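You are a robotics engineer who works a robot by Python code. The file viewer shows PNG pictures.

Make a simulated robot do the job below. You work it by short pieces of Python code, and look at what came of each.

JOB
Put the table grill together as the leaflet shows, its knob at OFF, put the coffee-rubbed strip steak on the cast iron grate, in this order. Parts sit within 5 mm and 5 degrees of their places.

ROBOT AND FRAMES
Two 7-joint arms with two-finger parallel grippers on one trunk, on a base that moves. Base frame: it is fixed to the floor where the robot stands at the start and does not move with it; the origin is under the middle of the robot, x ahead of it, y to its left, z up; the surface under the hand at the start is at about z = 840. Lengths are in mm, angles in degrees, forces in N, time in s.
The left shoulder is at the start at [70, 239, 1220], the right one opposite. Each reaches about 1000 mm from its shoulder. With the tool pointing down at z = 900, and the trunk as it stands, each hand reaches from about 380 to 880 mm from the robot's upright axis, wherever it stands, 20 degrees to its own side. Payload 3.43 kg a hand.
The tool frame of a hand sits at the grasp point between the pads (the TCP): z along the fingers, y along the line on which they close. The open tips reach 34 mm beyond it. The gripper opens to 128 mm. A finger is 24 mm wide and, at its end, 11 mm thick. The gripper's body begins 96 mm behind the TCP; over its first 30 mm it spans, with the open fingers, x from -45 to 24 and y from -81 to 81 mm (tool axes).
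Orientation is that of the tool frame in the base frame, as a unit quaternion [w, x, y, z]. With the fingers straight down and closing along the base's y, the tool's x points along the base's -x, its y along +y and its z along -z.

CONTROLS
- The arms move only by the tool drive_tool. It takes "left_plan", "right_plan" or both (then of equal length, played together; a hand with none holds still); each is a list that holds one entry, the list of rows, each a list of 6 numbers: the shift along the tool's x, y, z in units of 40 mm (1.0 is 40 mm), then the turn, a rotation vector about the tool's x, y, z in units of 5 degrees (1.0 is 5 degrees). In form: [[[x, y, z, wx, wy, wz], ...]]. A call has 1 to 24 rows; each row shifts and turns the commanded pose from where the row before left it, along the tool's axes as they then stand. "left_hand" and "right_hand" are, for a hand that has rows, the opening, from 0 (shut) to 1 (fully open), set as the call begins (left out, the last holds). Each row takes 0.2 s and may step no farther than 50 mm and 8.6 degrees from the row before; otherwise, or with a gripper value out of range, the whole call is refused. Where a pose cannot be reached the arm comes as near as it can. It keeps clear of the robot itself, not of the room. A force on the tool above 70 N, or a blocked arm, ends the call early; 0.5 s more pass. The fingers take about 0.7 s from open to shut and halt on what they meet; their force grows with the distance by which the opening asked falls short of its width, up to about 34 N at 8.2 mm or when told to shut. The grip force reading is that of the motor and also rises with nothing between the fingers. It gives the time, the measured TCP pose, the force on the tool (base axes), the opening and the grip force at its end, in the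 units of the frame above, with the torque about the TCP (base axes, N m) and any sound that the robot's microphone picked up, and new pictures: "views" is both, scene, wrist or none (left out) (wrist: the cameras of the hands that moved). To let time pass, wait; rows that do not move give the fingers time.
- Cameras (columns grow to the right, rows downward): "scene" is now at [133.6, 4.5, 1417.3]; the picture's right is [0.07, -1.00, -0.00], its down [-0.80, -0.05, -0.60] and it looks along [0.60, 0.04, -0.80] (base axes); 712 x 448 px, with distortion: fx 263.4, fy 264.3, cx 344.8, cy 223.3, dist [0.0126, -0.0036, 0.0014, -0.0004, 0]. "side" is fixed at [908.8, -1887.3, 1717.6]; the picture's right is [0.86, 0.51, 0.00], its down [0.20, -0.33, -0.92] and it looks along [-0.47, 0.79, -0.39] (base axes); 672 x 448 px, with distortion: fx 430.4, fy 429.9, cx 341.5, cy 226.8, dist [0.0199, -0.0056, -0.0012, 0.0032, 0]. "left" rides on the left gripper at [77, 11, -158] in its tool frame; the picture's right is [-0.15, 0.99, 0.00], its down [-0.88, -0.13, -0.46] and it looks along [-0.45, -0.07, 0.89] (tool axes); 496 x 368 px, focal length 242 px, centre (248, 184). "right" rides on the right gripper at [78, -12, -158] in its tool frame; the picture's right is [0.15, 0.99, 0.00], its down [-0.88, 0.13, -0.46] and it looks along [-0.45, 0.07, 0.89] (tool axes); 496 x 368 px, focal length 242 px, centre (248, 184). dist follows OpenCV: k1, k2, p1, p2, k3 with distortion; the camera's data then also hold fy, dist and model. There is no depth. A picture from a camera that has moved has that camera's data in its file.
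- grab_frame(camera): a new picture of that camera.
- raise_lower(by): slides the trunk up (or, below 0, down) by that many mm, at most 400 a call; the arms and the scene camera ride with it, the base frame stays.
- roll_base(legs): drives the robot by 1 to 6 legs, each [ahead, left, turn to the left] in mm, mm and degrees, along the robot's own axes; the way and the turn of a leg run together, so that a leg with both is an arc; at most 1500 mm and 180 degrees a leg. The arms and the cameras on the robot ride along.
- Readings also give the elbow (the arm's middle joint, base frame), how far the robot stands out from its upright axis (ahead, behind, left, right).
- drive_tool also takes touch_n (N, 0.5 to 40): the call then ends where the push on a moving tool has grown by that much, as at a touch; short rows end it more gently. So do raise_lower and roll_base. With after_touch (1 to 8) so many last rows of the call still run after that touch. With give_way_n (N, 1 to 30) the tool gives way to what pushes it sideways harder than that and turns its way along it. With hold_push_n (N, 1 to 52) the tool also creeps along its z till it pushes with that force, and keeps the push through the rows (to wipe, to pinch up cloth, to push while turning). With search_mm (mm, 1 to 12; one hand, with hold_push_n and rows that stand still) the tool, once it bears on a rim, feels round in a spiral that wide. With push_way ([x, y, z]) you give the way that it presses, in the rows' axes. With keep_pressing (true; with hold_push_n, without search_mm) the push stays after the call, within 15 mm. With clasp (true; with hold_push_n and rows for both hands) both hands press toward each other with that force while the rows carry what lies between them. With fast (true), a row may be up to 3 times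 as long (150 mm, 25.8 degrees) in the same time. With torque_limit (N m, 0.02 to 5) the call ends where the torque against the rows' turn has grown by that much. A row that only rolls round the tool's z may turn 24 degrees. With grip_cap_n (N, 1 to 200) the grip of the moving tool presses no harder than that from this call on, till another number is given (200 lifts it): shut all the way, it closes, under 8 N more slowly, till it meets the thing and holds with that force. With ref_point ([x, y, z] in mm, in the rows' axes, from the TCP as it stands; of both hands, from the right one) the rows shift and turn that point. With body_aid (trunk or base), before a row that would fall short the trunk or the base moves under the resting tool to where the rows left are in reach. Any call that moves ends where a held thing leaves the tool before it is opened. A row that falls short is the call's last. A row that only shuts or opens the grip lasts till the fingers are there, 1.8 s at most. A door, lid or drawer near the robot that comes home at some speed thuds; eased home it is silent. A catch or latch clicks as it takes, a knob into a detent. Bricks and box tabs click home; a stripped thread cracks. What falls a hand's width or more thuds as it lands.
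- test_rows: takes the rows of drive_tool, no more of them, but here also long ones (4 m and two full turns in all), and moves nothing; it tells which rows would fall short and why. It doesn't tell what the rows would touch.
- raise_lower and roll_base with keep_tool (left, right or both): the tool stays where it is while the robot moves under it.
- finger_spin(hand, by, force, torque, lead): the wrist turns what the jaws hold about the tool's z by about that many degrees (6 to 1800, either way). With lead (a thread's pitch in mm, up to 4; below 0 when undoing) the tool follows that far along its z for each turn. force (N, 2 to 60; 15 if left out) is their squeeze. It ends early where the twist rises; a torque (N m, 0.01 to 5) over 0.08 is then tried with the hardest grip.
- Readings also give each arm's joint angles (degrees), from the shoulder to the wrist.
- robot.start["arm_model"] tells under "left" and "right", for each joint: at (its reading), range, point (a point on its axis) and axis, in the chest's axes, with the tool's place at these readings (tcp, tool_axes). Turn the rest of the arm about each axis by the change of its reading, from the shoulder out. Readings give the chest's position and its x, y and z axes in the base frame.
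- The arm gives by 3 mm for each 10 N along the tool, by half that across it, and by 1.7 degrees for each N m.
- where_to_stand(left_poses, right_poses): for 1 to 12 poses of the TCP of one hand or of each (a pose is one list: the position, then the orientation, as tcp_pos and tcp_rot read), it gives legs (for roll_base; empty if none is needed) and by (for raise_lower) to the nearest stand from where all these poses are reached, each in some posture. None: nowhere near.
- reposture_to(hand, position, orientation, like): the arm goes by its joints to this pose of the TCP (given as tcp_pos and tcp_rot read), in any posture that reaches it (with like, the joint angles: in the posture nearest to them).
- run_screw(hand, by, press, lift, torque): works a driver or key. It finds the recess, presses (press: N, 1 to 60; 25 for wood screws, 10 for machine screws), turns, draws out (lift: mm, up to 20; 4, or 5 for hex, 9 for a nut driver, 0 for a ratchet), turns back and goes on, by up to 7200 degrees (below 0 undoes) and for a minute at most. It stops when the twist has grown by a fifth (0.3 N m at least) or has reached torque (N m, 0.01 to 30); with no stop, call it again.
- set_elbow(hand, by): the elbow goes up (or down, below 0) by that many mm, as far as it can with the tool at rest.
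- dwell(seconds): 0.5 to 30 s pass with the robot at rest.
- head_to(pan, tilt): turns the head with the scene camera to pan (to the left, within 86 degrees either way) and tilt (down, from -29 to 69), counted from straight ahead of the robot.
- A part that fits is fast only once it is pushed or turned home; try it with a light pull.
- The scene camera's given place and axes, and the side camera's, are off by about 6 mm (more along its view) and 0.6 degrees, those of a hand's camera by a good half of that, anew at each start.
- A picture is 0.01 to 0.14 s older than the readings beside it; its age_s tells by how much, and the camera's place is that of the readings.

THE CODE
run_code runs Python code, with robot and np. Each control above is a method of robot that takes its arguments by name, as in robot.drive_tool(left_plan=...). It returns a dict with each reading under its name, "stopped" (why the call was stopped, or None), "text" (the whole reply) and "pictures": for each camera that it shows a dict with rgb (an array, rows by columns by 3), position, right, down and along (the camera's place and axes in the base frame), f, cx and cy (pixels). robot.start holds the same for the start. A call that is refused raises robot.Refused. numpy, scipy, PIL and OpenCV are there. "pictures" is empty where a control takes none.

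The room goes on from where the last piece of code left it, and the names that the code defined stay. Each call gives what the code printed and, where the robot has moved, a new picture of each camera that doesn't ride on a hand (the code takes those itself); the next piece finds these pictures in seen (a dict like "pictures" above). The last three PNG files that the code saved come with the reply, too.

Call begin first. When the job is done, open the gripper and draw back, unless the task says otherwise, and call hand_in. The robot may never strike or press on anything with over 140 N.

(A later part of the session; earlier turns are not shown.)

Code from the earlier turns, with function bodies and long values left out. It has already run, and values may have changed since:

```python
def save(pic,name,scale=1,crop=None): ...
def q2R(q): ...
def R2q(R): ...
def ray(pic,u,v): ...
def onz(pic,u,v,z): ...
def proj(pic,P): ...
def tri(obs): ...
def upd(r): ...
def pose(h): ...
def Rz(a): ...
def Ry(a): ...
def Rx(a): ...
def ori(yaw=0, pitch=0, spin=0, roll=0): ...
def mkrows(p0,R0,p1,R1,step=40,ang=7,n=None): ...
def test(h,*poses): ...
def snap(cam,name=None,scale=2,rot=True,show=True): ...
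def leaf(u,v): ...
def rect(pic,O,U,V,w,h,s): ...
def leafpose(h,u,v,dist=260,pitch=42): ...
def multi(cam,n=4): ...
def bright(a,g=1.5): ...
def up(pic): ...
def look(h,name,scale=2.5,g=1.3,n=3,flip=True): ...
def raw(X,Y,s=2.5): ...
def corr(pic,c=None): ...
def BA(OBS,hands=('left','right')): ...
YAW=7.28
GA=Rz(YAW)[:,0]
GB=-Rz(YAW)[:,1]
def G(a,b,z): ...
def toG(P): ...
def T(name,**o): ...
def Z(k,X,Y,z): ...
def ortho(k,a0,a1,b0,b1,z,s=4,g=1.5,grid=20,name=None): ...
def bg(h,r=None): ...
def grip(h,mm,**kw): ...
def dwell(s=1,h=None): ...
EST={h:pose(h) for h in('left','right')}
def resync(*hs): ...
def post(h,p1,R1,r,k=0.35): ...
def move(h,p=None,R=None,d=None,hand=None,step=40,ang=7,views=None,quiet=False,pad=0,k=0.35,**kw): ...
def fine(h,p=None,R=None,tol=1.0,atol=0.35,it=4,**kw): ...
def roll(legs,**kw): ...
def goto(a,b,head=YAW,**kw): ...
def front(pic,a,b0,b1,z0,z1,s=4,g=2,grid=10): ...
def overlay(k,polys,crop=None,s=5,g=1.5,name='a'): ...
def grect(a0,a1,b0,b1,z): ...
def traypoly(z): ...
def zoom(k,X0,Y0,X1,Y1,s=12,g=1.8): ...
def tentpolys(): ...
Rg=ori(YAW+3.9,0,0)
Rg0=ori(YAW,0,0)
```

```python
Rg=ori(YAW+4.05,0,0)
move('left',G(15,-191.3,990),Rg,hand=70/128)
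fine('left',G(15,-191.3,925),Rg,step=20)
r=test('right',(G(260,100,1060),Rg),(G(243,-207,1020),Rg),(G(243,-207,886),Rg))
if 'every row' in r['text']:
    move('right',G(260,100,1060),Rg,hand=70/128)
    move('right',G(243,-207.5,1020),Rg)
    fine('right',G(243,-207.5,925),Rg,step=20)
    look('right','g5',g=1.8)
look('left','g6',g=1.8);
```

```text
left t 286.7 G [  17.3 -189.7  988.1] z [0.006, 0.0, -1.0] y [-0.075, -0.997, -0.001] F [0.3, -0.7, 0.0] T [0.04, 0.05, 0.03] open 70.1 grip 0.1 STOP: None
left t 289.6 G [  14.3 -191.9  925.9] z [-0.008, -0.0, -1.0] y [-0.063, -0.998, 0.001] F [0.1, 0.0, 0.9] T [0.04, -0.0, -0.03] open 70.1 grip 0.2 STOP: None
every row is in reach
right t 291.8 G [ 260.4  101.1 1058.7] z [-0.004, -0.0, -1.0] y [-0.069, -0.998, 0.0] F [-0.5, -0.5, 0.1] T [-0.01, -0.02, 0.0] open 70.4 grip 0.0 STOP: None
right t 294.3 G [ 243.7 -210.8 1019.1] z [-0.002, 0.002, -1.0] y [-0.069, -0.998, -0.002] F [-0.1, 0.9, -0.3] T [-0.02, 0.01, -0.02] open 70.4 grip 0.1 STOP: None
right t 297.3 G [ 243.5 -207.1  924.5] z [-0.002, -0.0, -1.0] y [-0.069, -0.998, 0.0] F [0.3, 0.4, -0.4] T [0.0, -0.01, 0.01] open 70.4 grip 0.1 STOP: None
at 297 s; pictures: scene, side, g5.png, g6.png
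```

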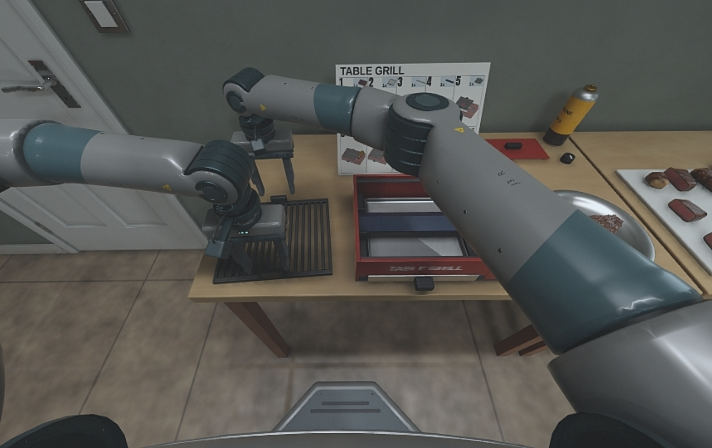

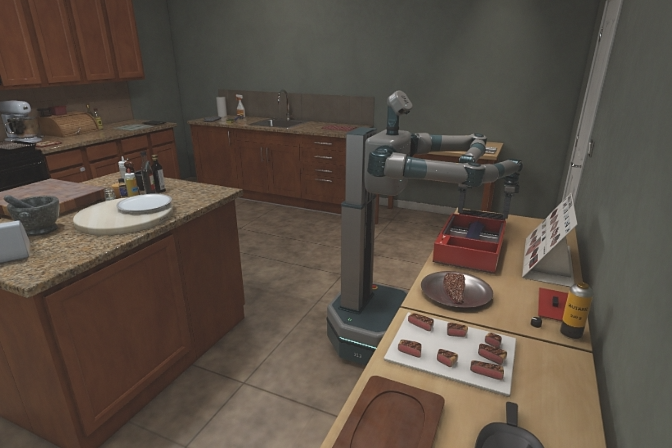

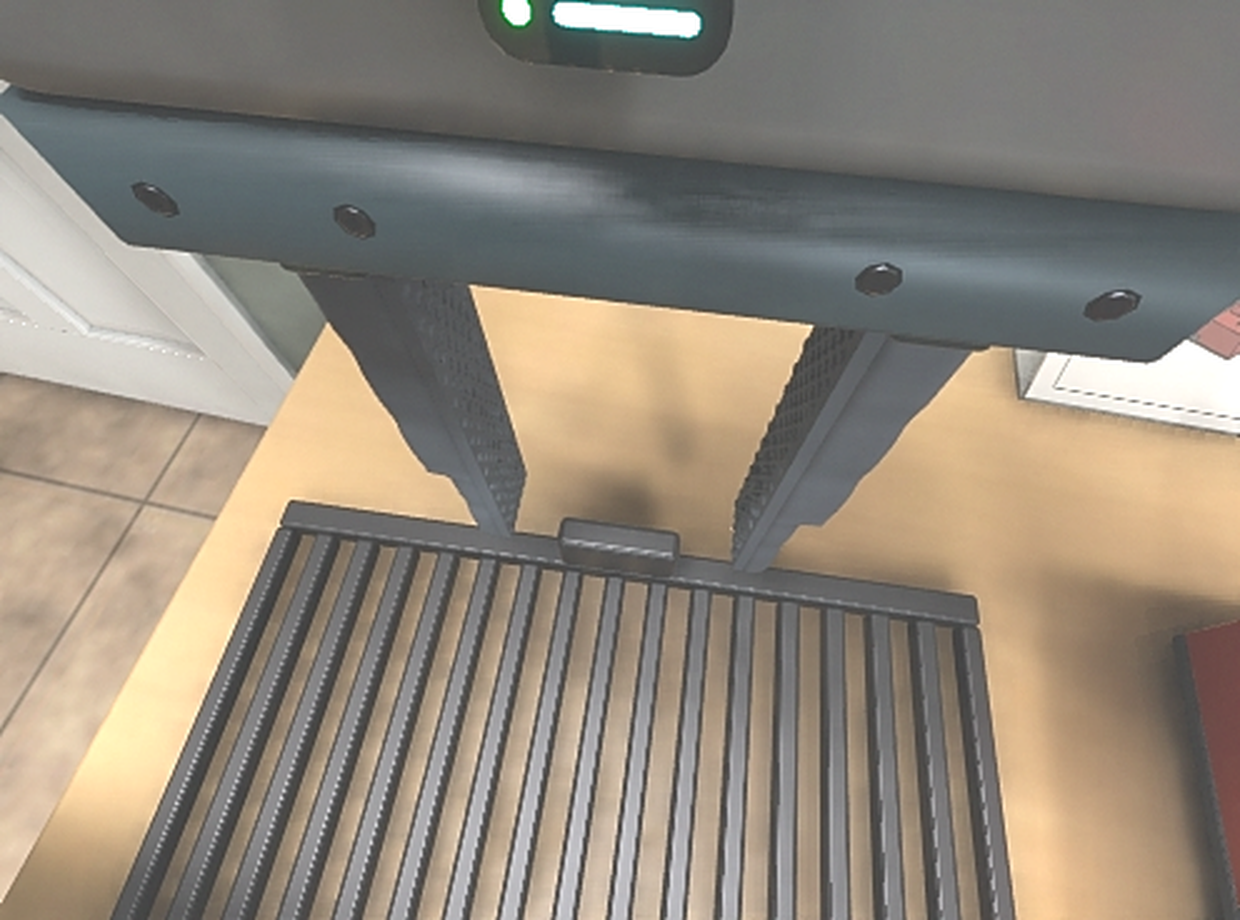

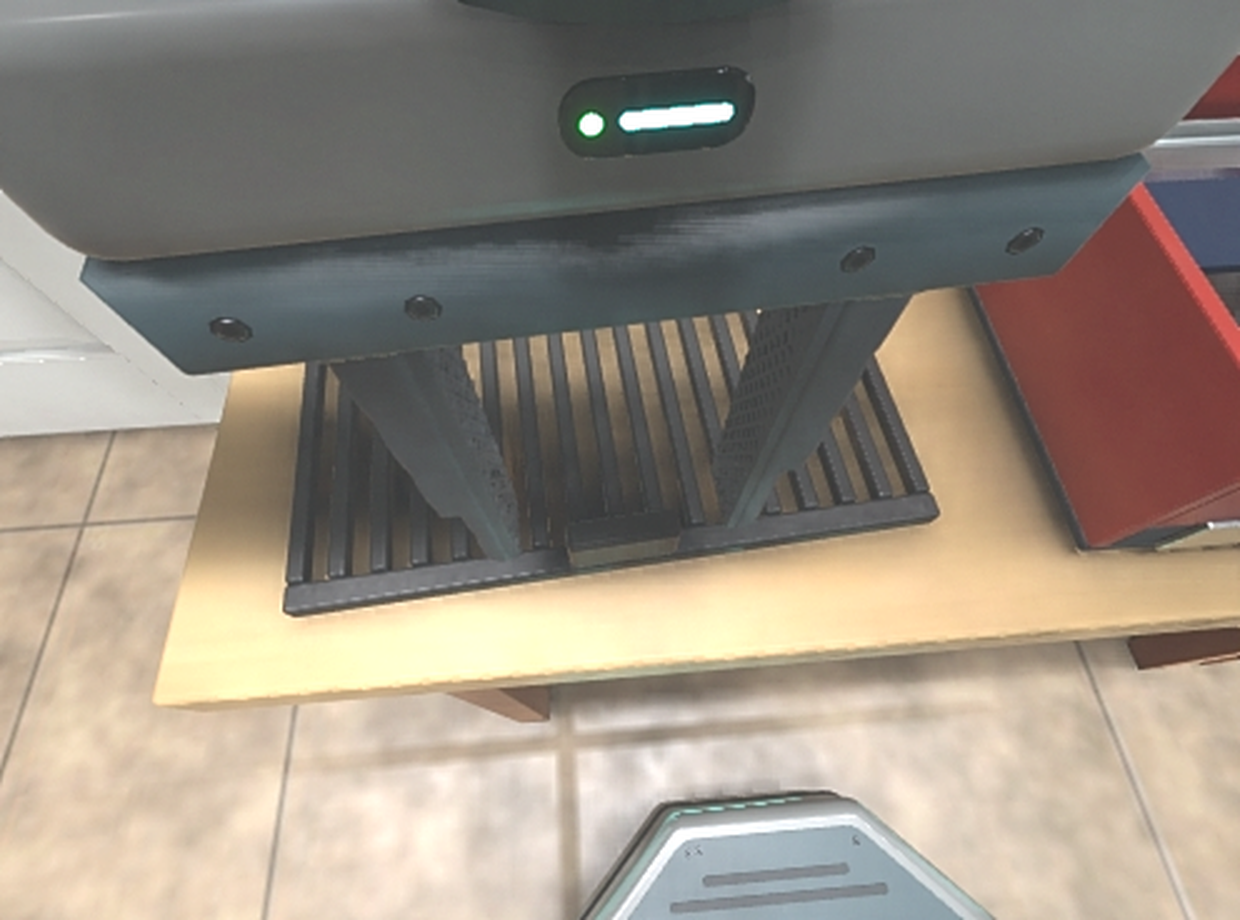

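```python
def rigid_rows(starts,d,dyaw,n,c=None):
    # rigid motion of both hands about c
    if c is None: c=(starts['left'][0]+starts['right'][0])/2
    rows={};ends={}
    for h,(p0,R0) in starts.items():
        rr=[];p,R=p0,R0
        for i in range(1,n+1):
            Q=Rz(dyaw*i/n); p1=c+d*i/n+Q@(p0-c); R1=Q@R0
            rr+=mkrows(p,R,p1,R1,n=1); p,R=p1,R1
        rows[h]=rr;ends[h]=(p,R)
    return rows,ends
def gv(d): return GA*d[0]+GB*d[1]+np.array([0,0,d[2]])
def move2(d,dyaw=0,step=15,pad=0,k=0.0,**kw):
    d=gv(d); n=max(1,int(np.ceil(np.linalg.norm(d)/step)))
    rows,ends=rigid_rows({h:EST[h] for h in('left','right')},d,dyaw,n)
    for h in rows: rows[h]+=[[0]*6]*pad
    for i in range(0,n+pad,24):
        r=upd(robot.drive_tool(left_plan=[rows['left'][i:i+24]],right_plan=[rows['right'][i:i+24]],**kw))
        if r['stopped'] or 'out of reach' in r['text']: break
    for h in rows: post(h,*ends[h],r,k)
    bg('left');bg('right',r); return r
st={h:EST[h] for h in('left','right')};allr={'left':[],'right':[]}
for d,dy,n in(([0,0,-39],0,1),([0,0,115],0,2),([0,347,0],-4.05,8),([0,0,-30],0,1)):
    rows,st=rigid_rows(st,gv(d),dy,n)
    for h in rows: allr[h]+=rows[h]
print(robot.test_rows(left_plan=[allr['left']],right_plan=[allr['right']])['text'])
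for h,(a,b) in(('left',(15,-191.3)),('right',(243,-207.5))):
    move(h,G(a,b,897),Rg,step=8)
    r=move(h,G(a,b,878),Rg,step=2,touch_n=3)
    z=pose(h)[0][2]; print('frame top',z-34)
    fine(h,G(a,b,z+3),Rg,it=3)
```

```text
every row is in reach
left t 299.2 G [  15.9 -191.8  897.3] z [-0.006, -0.0, -1.0] y [-0.063, -0.998, 0.001] F [0.6, 0.8, 0.4] T [0.01, -0.01, -0.01] open 70.1 grip 0.0 STOP: None
left t 301.5 G [  16.  -191.3  885.5] z [0.0, 0.0, -1.0] y [-0.071, -0.997, 0.0] F [-0.6, 0.4, 0.6] T [0.02, -0.04, 0.0] open 70.1 grip 0.1 STOP: stopped in row 9 (left hand): the force on the tool changed by as much as was asked; the commanded pose now lies on the row's line, as far along as the tool got
    ["stopped in row 9 (left hand): the force on the tool changed by as much as was asked; the commanded pose now lies on the row's line, as far along as the tool got"]
frame top 851.5
left t 302.1 G [  14.7 -191.9  887.9] z [0.002, 0.002, -1.0] y [-0.071, -0.997, -0.002] F [0.0, 0.5, -0.8] T [-0.02, 0.01, 0.0] open 70.1 grip 0.0 STOP: None
right t 303.5 G [ 242.2 -207.5  898.6] z [-0.002, -0.0, -1.0] y [-0.069, -0.998, 0.0] F [0.3, -0.2, 0.0] T [0.03, 0.03, 0.0] open 70.4 grip 0.0 STOP: None
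right t 305.9 G [ 243.3 -206.7  884.9] z [-0.004, -0.0, -1.0] y [-0.069, -0.998, 0.0] F [-0.8, 1.4, 0.5] T [0.03, -0.03, 0.02] open 70.4 grip 0.0 STOP: stopped in row 9 (right hand): the force on the tool changed by as much as was asked; the commanded pose now lies on the row's line, as far along as the tool got
    ["stopped in row 9 (right hand): the force on the tool changed by as much as was asked; the commanded pose now lies on the row's line, as far along as the tool got"]
frame top 850.9
right t 306.5 G [ 242.5 -207.   887.9] z [-0.002, -0.0, -1.0] y [-0.069, -0.998, 0.0] F [0.7, 0.2, -0.3] T [0.03, 0.0, 0.01] open 70.4 grip 0.0 STOP: None
at 306 s; pictures: scene, side
```

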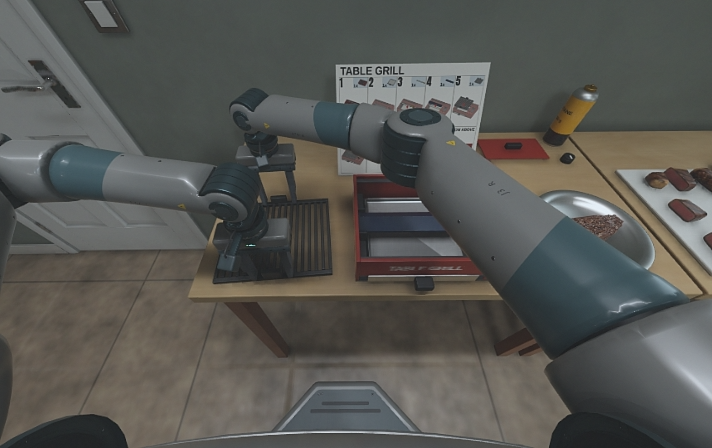

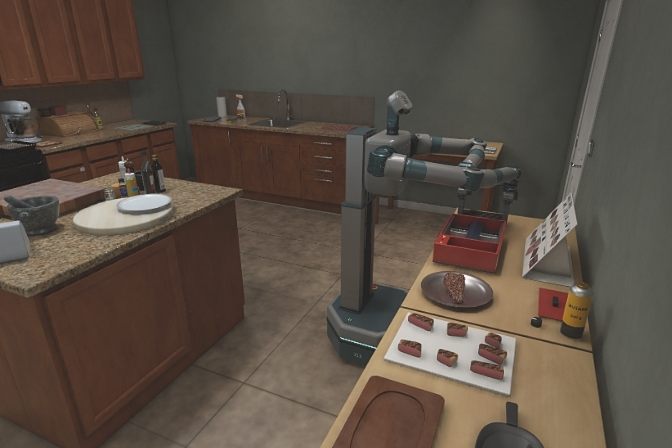

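```python
z2=[[[0]*6]*3]
r=upd(robot.drive_tool(left_plan=z2,right_plan=z2,left_hand=50/128,right_hand=50/128))
r=upd(robot.drive_tool(left_plan=z2,right_plan=z2,left_hand=0,right_hand=0,grip_cap_n=200))
dwell(.6)
GP={h:pose(h) for h in('left','right')}
look('right','g5',g=1.8);look('left','g6',g=1.8)
move2([0,0,15],step=3)
dwell(1)
look('right','g7',g=1.8);look('left','g8',g=1.8);
```

```text
left t 309.0 G [  14.8 -192.   888.2] z [-0.004, -0.0, -1.0] y [-0.073, -0.997, 0.0] F [1.1, -0.2, 0.7] T [-0.19, -0.12, -0.06] open 43.9 grip 34.3 STOP: None
right t 309.0 G [ 242.6 -207.3  887.8] z [0.004, 0.002, -1.0] y [-0.069, -0.998, -0.002] F [-2.9, 1.4, 0.4] T [0.18, 0.28, -0.14] open 44.0 grip 33.8 STOP: None
left t 310.5 G [  16.3 -192.   900.4] z [-0.004, 0.002, -1.0] y [-0.071, -0.997, -0.002] F [-2.4, 0.8, -7.9] T [0.24, 0.09, -0.01] open 43.9 grip 34.6 STOP: None
right t 310.5 G [ 244.1 -208.6  899.6] z [0.004, 0.002, -1.0] y [-0.069, -0.998, -0.002] F [2.7, -0.3, -6.8] T [-0.23, -0.11, -0.08] open 44.0 grip 34.0 STOP: None
left t 311.5 G [  16.5 -192.1  900.3] z [-0.008, 0.004, -1.0] y [-0.071, -0.997, -0.003] F [-2.6, -0.5, -7.7] T [0.26, -0.1, 0.02] open 43.9 grip 33.8 STOP: None
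right t 311.5 G [ 244.2 -208.7  899.5] z [0.006, 0.004, -1.0] y [-0.069, -0.998, -0.005] F [2.0, -1.2, -7.4] T [-0.25, 0.05, -0.08] open 44.0 grip 33.7 STOP: None
at 312 s; pictures: scene, side, g6.png, g7.png, g8.png
```

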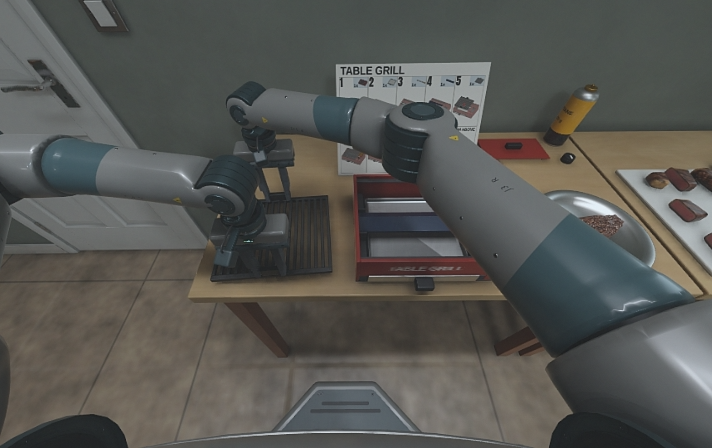

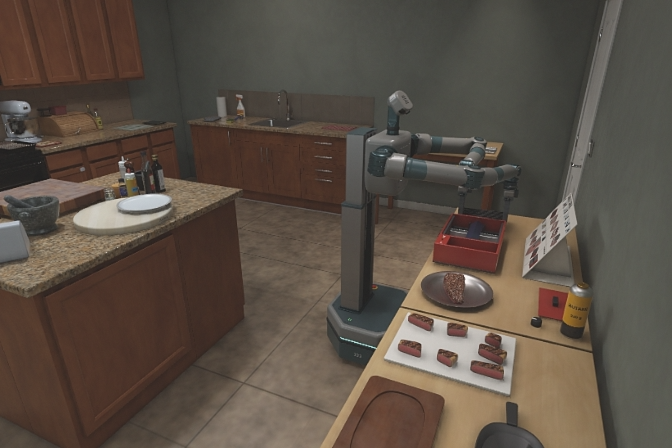

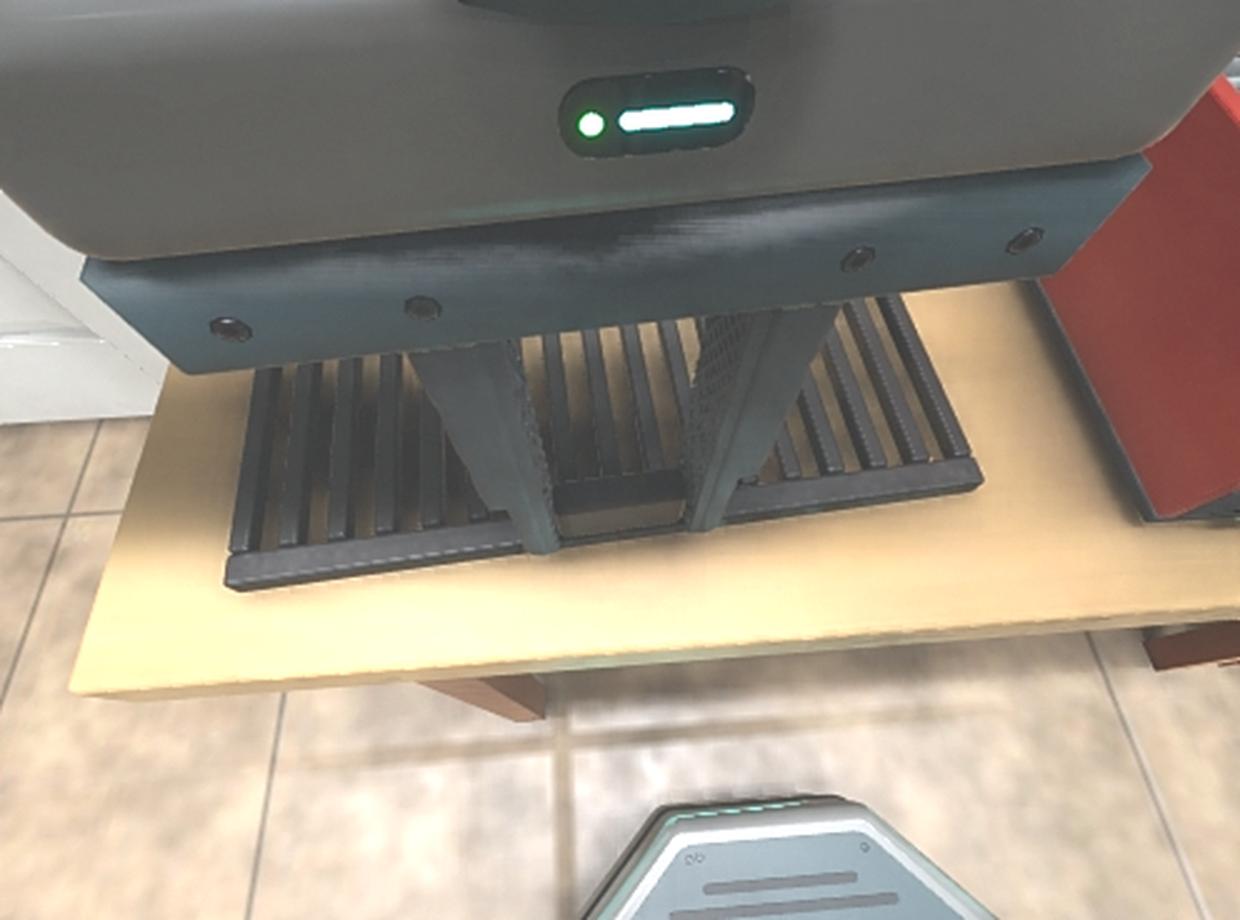

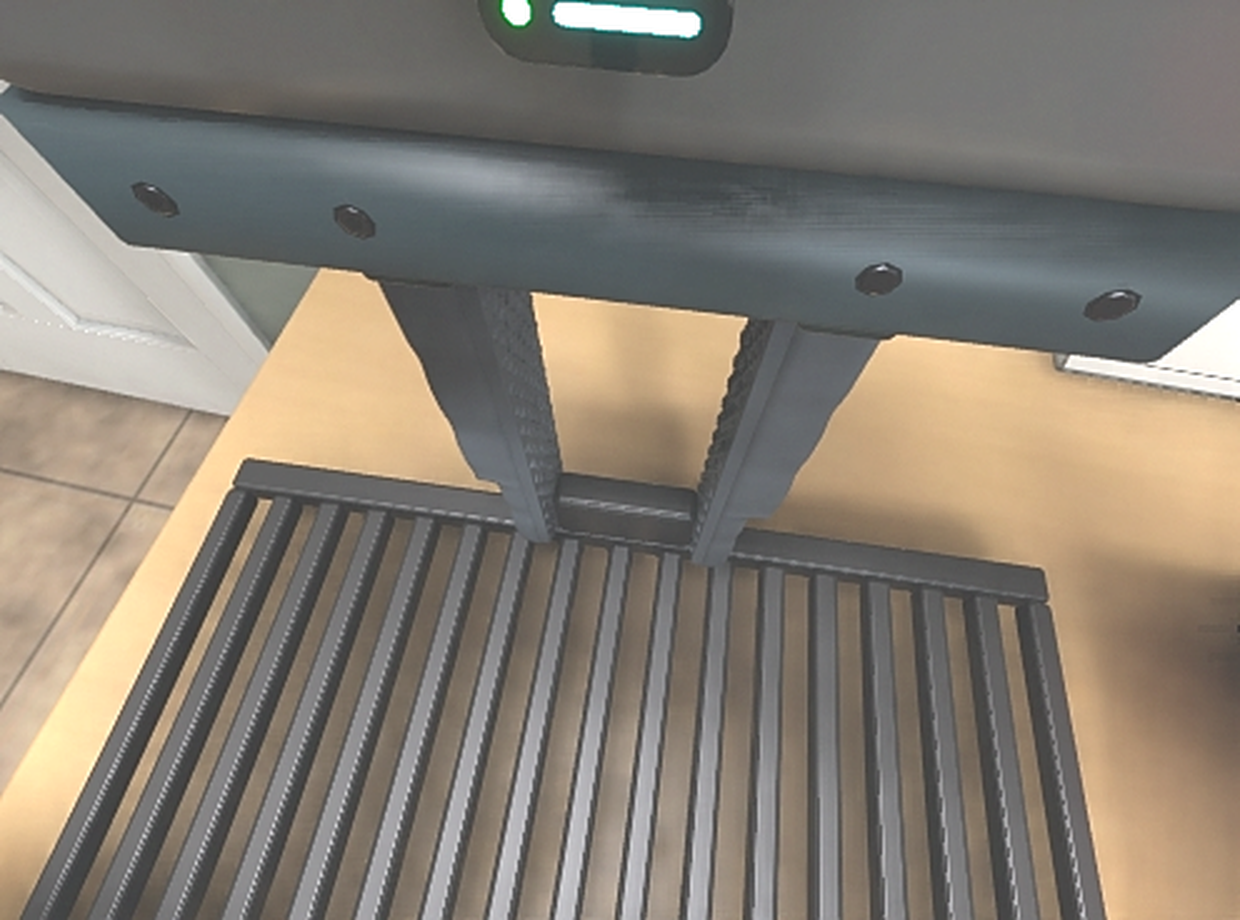

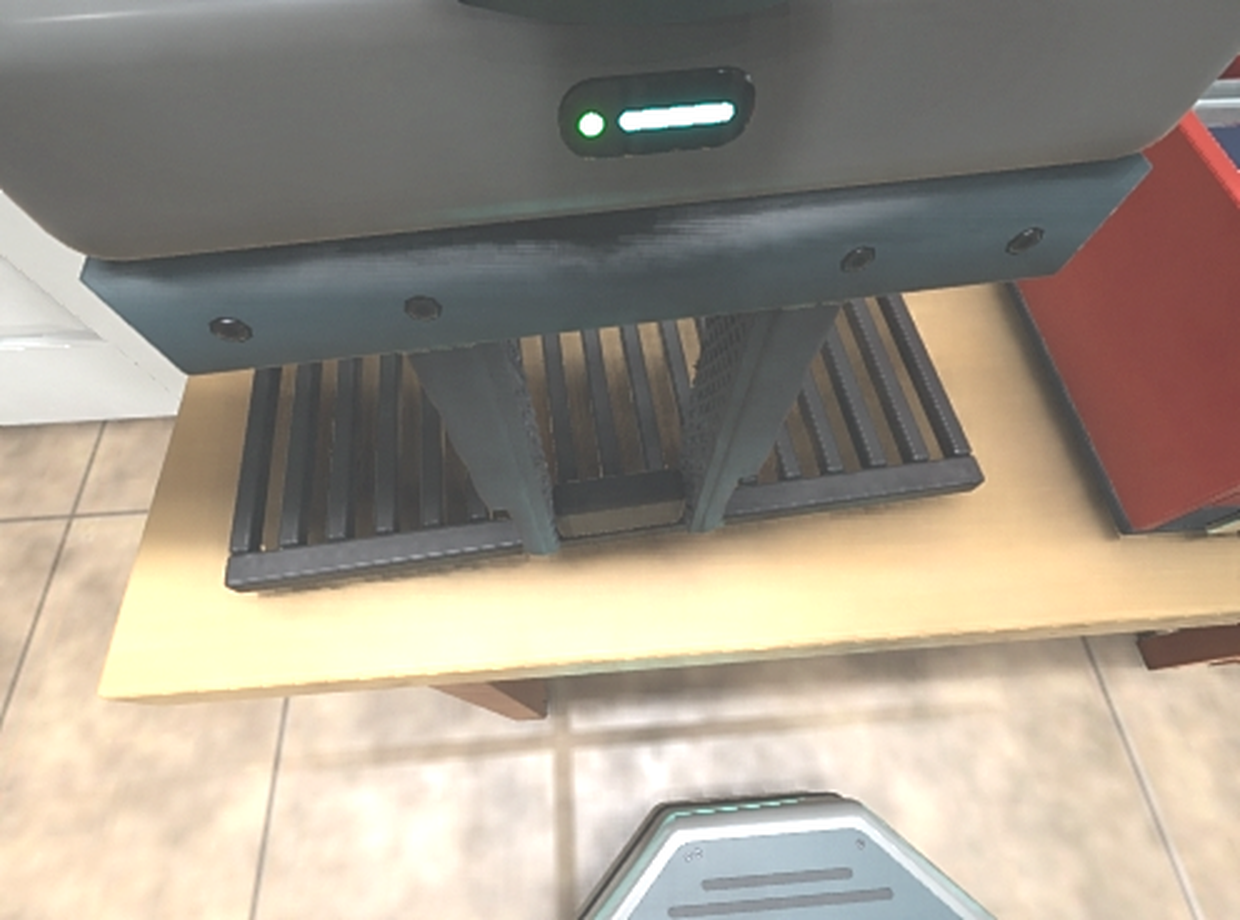

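```python
r=move2([0,0,110],step=12)
if not r['stopped']: r=move2([0,170,0],-2,step=14)
if not r['stopped']:
    c=toG((pose('left')[0]+pose('right')[0])/2); v=toG(pose('right')[0])-toG(pose('left')[0]); ang=np.degrees(np.arctan2(-v[1],v[0])); print(c,ang)
    r=move2([129-c[0],147.3-c[1],0],-(ang+0.15),step=14)
dwell(.6)
look('right','g7',g=1.8);look('left','g8',g=1.8);
```

```text
left t 314.9 G [  14.5 -192.9 1014.3] z [-0.002, 0.004, -1.0] y [-0.067, -0.998, -0.004] F [-1.1, 1.0, -8.7] T [0.06, -0.13, -0.13] open 43.9 grip 34.4 STOP: None
right t 314.9 G [ 243.2 -207.9 1012.4] z [0.006, 0.002, -1.0] y [-0.065, -0.998, -0.003] F [0.4, -1.4, -6.5] T [-0.06, -0.03, -0.13] open 44.0 grip 33.6 STOP: None
left t 317.9 G [  14.6  -23.9 1013.9] z [0.002, 0.0, -1.0] y [-0.035, -0.999, -0.0] F [2.3, 2.1, -6.9] T [-0.01, -0.24, -0.14] open 43.9 grip 34.2 STOP: None
right t 317.9 G [ 245.   -29.9 1013.3] z [0.008, 0.0, -1.0] y [-0.037, -0.999, -0.001] F [-1.3, -1.4, -7.5] T [-0.01, 0.31, -0.25] open 44.0 grip 34.0 STOP: None
[ 129.8  -26.9 1013.6] 1.4793919250919467
left t 321.0 G [  15.2  148.6 1014.2] z [0.0, -0.004, -1.0] y [-0.007, -1.0, 0.004] F [-0.3, 1.9, -6.8] T [-0.17, 0.02, -0.06] open 43.9 grip 34.1 STOP: None
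right t 321.0 G [ 243.   147.4 1012.6] z [0.008, -0.006, -1.0] y [-0.009, -1.0, 0.005] F [2.1, -2.2, -8.3] T [0.15, 0.1, -0.31] open 44.0 grip 33.6 STOP: None
left t 321.6 G [  15.1  148.4 1014.2] z [0.0, -0.004, -1.0] y [-0.005, -1.0, 0.004] F [-3.7, 0.2, -6.3] T [-0.02, 0.04, -0.13] open 43.9 grip 34.4 STOP: None
right t 321.6 G [ 242.8  147.9 1012.6] z [0.008, -0.004, -1.0] y [-0.007, -1.0, 0.003] F [3.2, -0.8, -8.5] T [0.04, 0.25, -0.05] open 44.0 grip 34.1 STOP: None
at 322 s; pictures: scene, side, g7.png, g8.png
```

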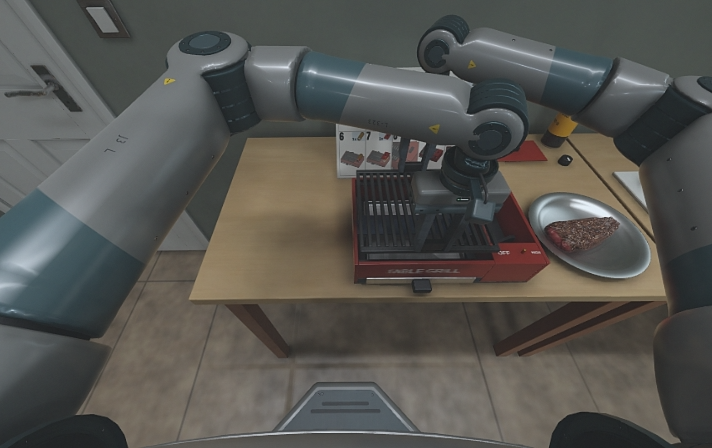

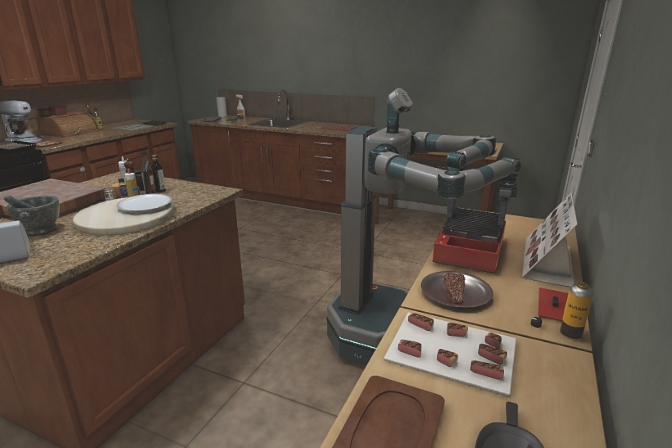

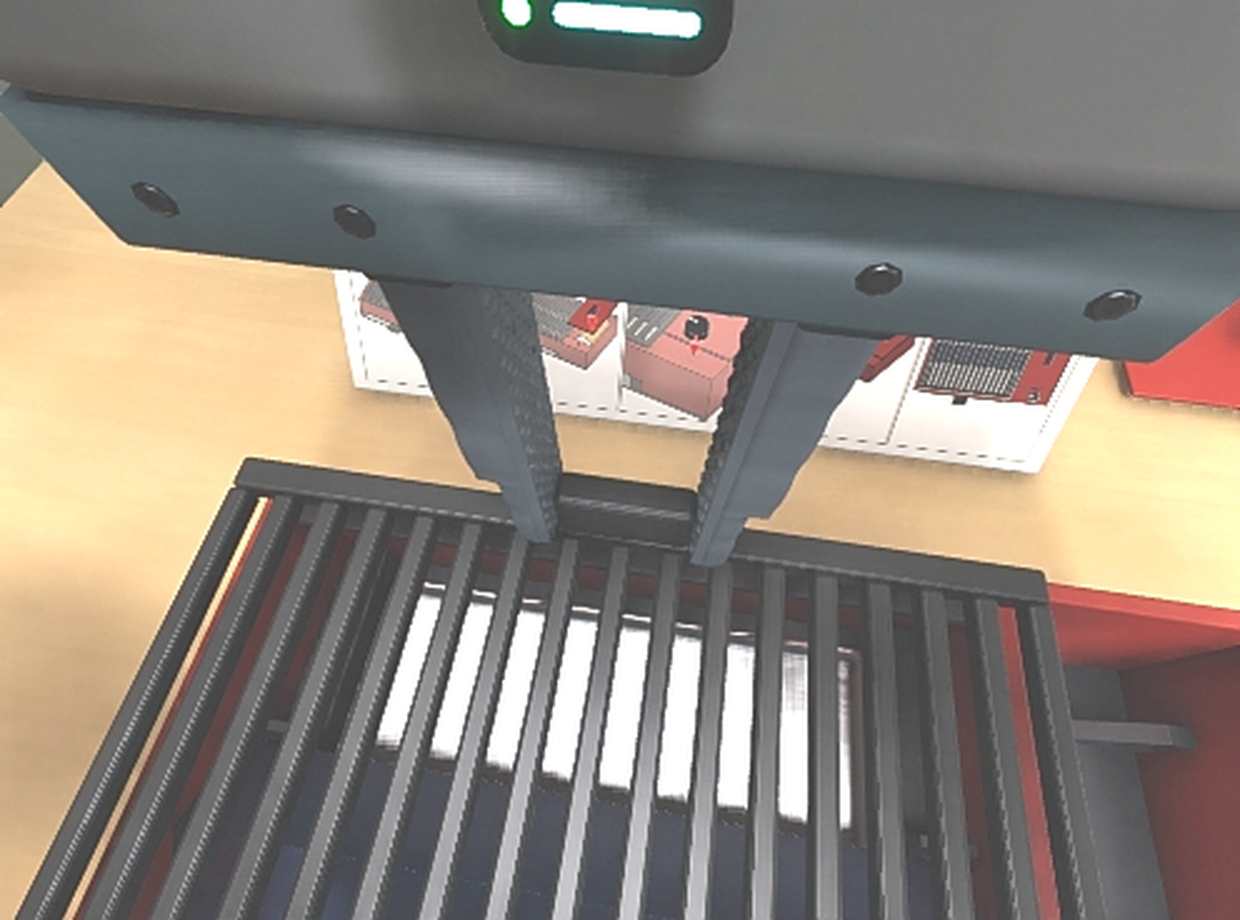

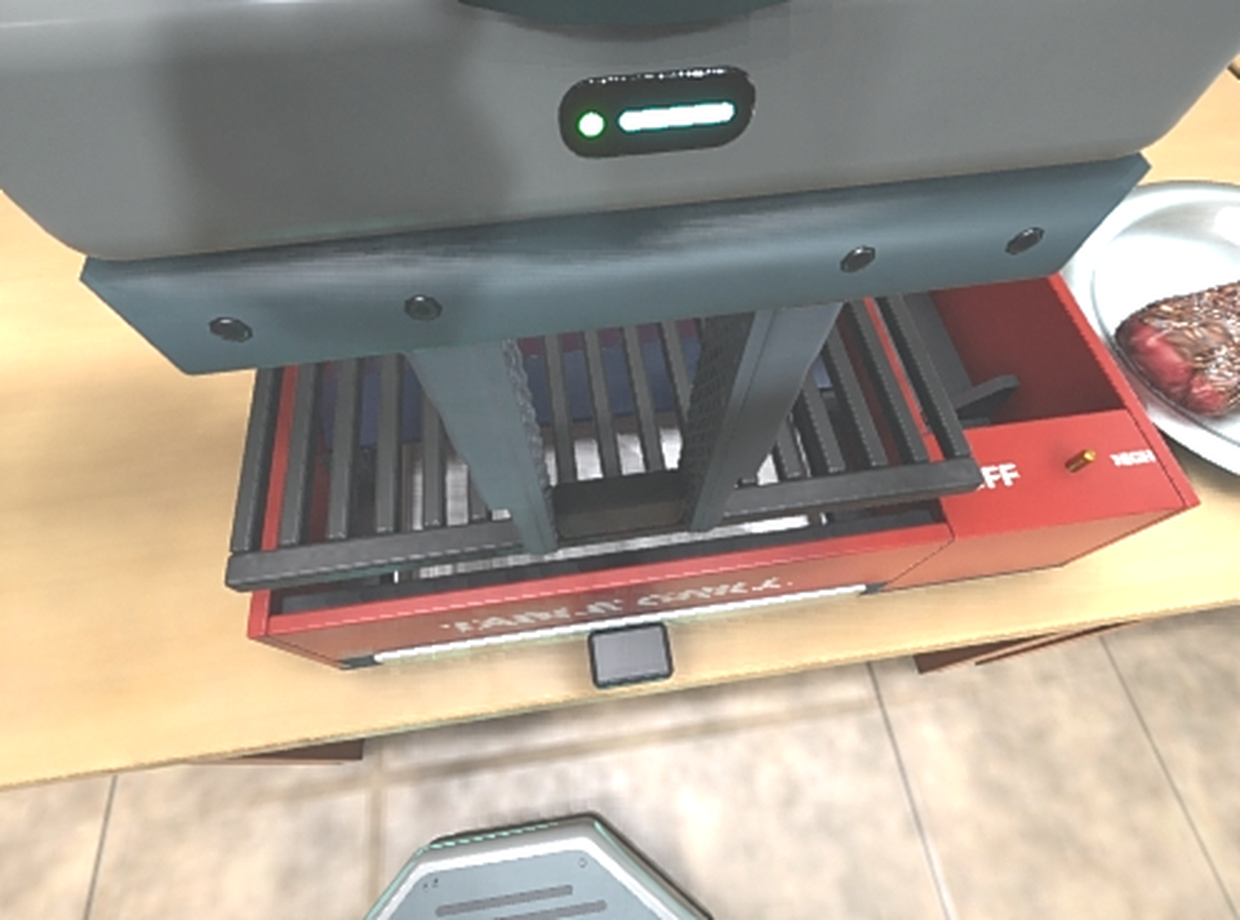

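```python
move2([0,0,-23],step=5,pad=1)
look('right','g7',g=1.8);look('left','g8',g=1.8)
def gview():
    zl=pose('left')[0][2]-37; zr=pose('right')[0][2]-37
    save(np.vstack([ortho('g7',215,275,-15,315,zr,4.5,g=2,grid=10),ortho('g7',215,275,-15,315,937,4.5,g=2,grid=10),ortho('g8',-15,45,-15,315,zl,4.5,g=2,grid=10),ortho('g8',-15,45,-15,315,937,4.5,g=2,grid=10)]),'a.png')
gview()
```

```text
left t 323.3 G [ 14.7 148.8 991.3] z [-0.004, -0.002, -1.0] y [-0.005, -1.0, 0.002] F [-1.8, -0.2, -8.2] T [-0.04, -0.18, -0.11] open 43.9 grip 34.0 STOP: None
right t 323.3 G [242.5 148.1 989.2] z [0.002, -0.006, -1.0] y [-0.011, -1.0, 0.006] F [1.9, -1.2, -6.6] T [0.02, 0.09, 0.0] open 44.0 grip 34.0 STOP: None
at 323 s; pictures: scene, side, g7.png, g8.png, a.png
```

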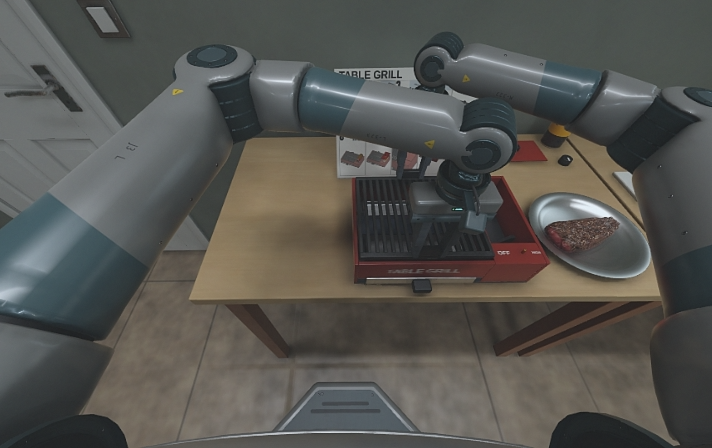

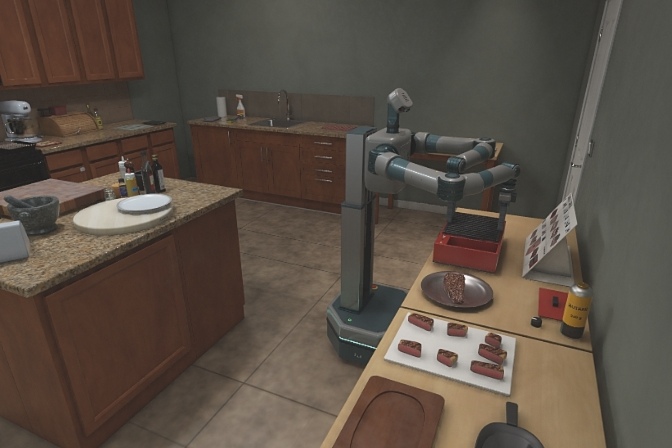

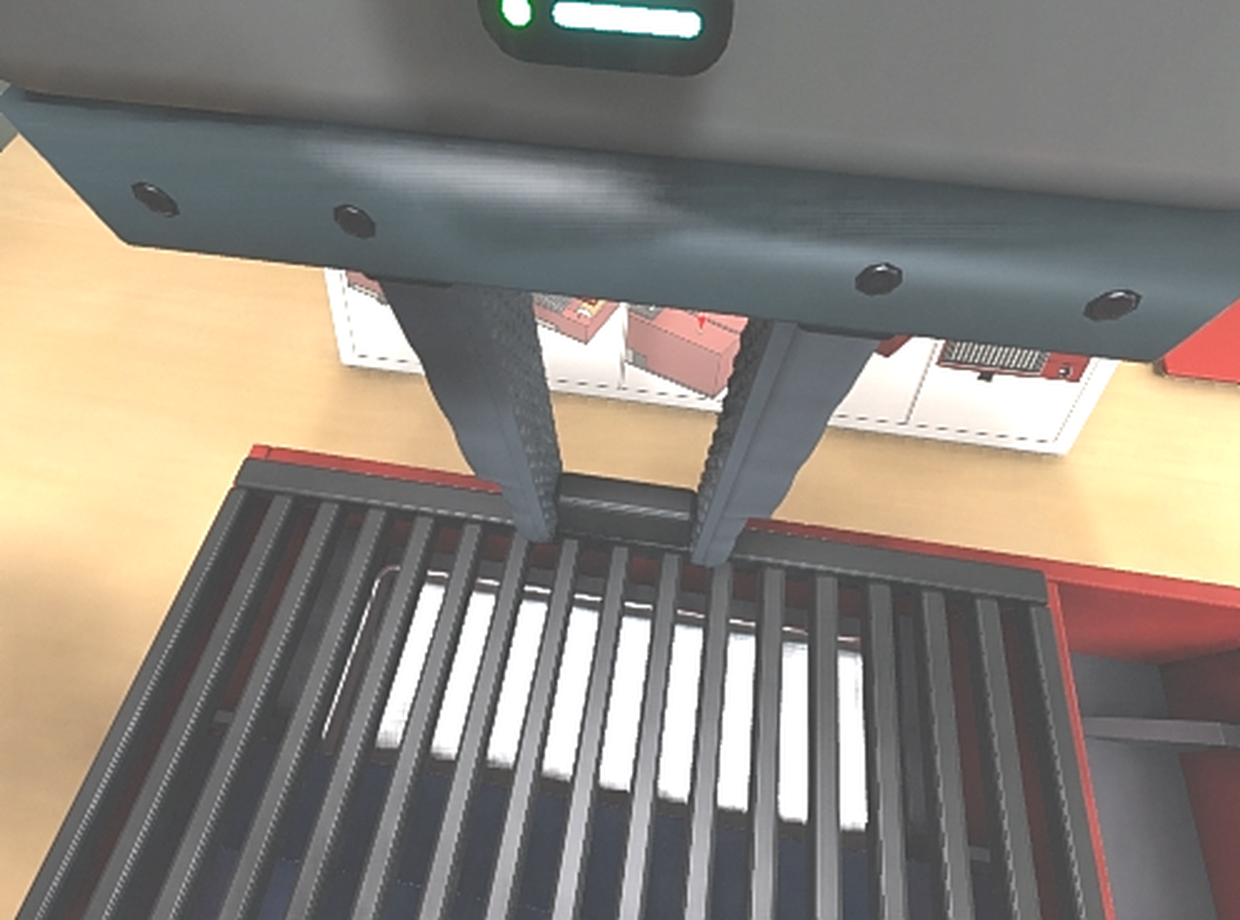

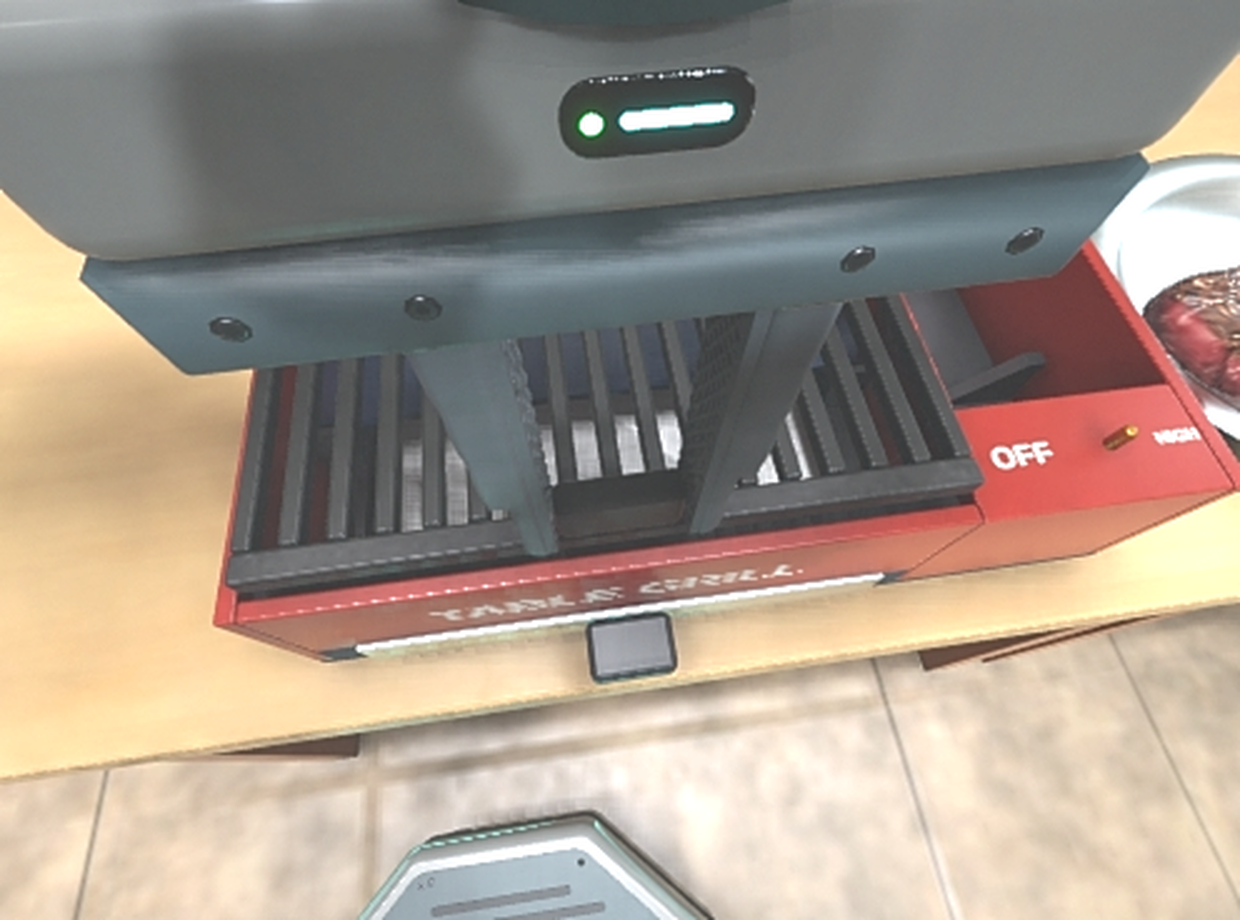

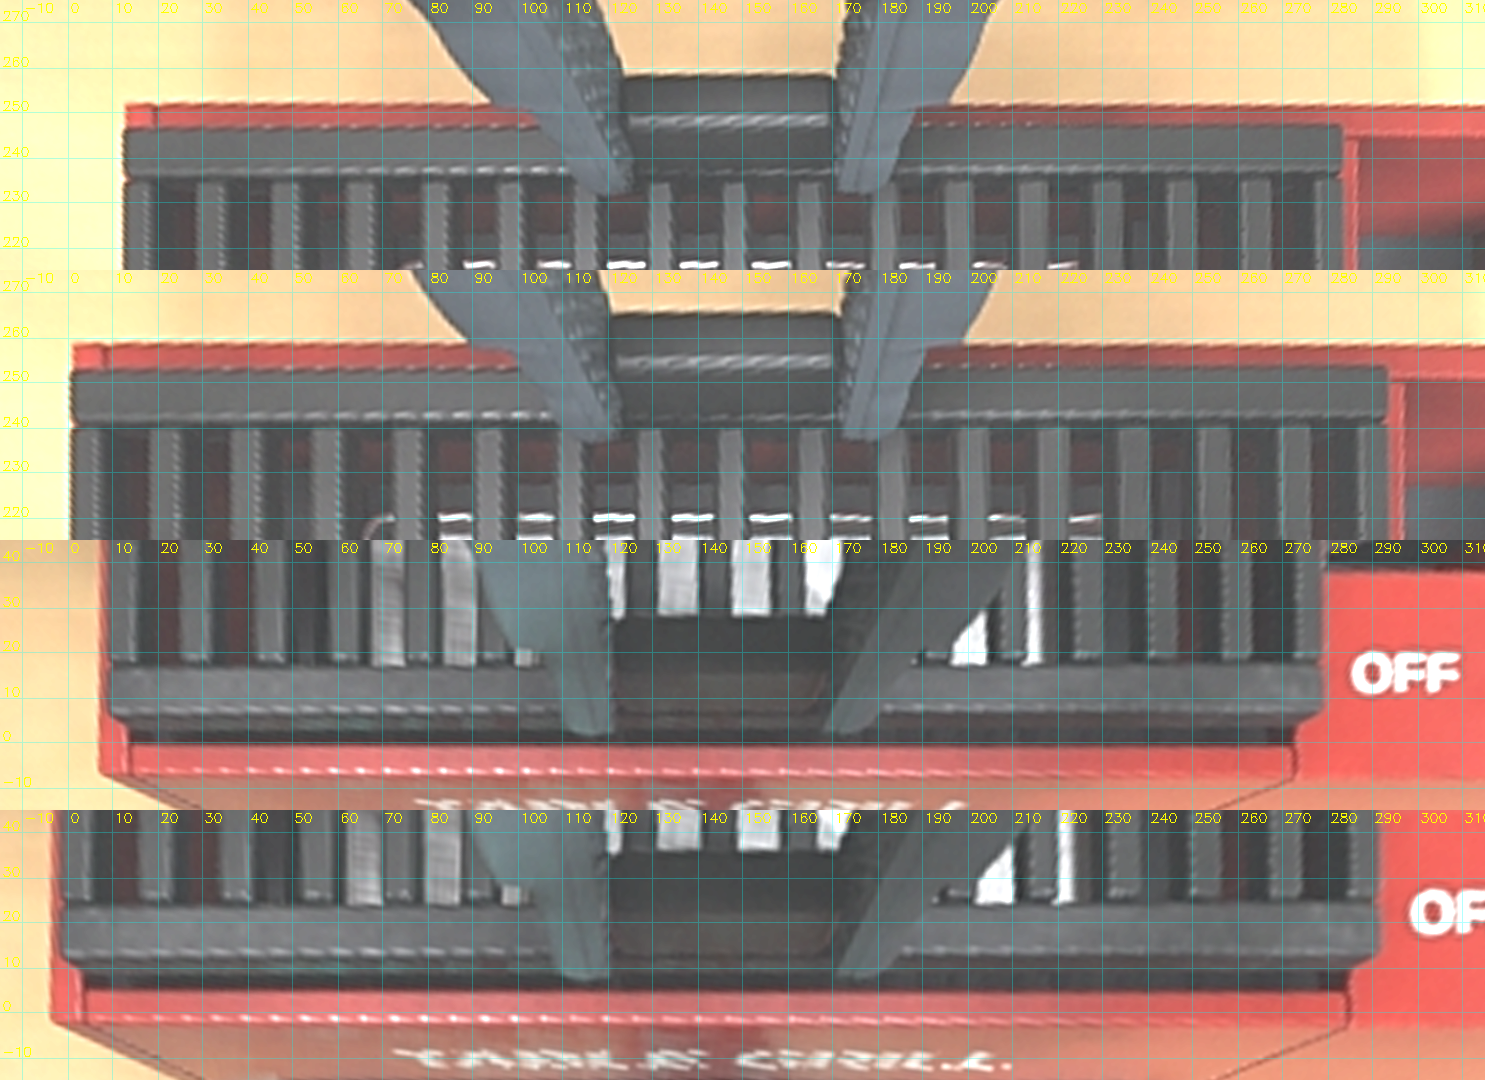

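```python
r=move2([0.4,0.4,-24],step=1.5,touch_n=7)
dwell(.6)
look('right','g7',g=1.8);look('left','g8',g=1.8);
```

```text
left t 326.1 G [ 14.3 147.3 980. ] z [0.004, 0.0, -1.0] y [-0.007, -1.0, -0.0] F [-2.2, 0.2, -6.0] T [0.01, 0.01, 0.01] open 43.9 grip 34.1 STOP: stopped in row 12 (right hand): the force on the tool changed by as much as was asked; the commanded pose now lies on the row's line, as far along as the tool got
right t 326.1 G [242.1 146.5 978.2] z [0.004, 0.0, -1.0] y [-0.007, -1.0, -0.0] F [1.9, -0.5, -3.3] T [-0.11, 0.07, 0.06] open 44.0 grip 33.9 STOP: stopped in row 12 (right hand): the force on the tool changed by as much as was asked; the commanded pose now lies on the row's line, as far along as the tool got
    ["stopped in row 12 (right hand): the force on the tool changed by as much as was asked; the commanded pose now lies on the row's line, as far along as the tool got"]
left t 326.8 G [ 14.3 147.3 980. ] z [0.004, 0.0, -1.0] y [-0.007, -1.0, -0.0] F [-2.0, -0.2, -5.8] T [-0.12, 0.02, -0.1] open 43.9 grip 33.7 STOP: None
right t 326.8 G [242.1 146.5 978.2] z [0.004, 0.0, -1.0] y [-0.007, -1.0, -0.0] F [3.3, 0.3, -4.6] T [-0.09, 0.23, 0.02] open 44.0 grip 34.0 STOP: None
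at 327 s; pictures: scene, side, g7.png, g8.png
```

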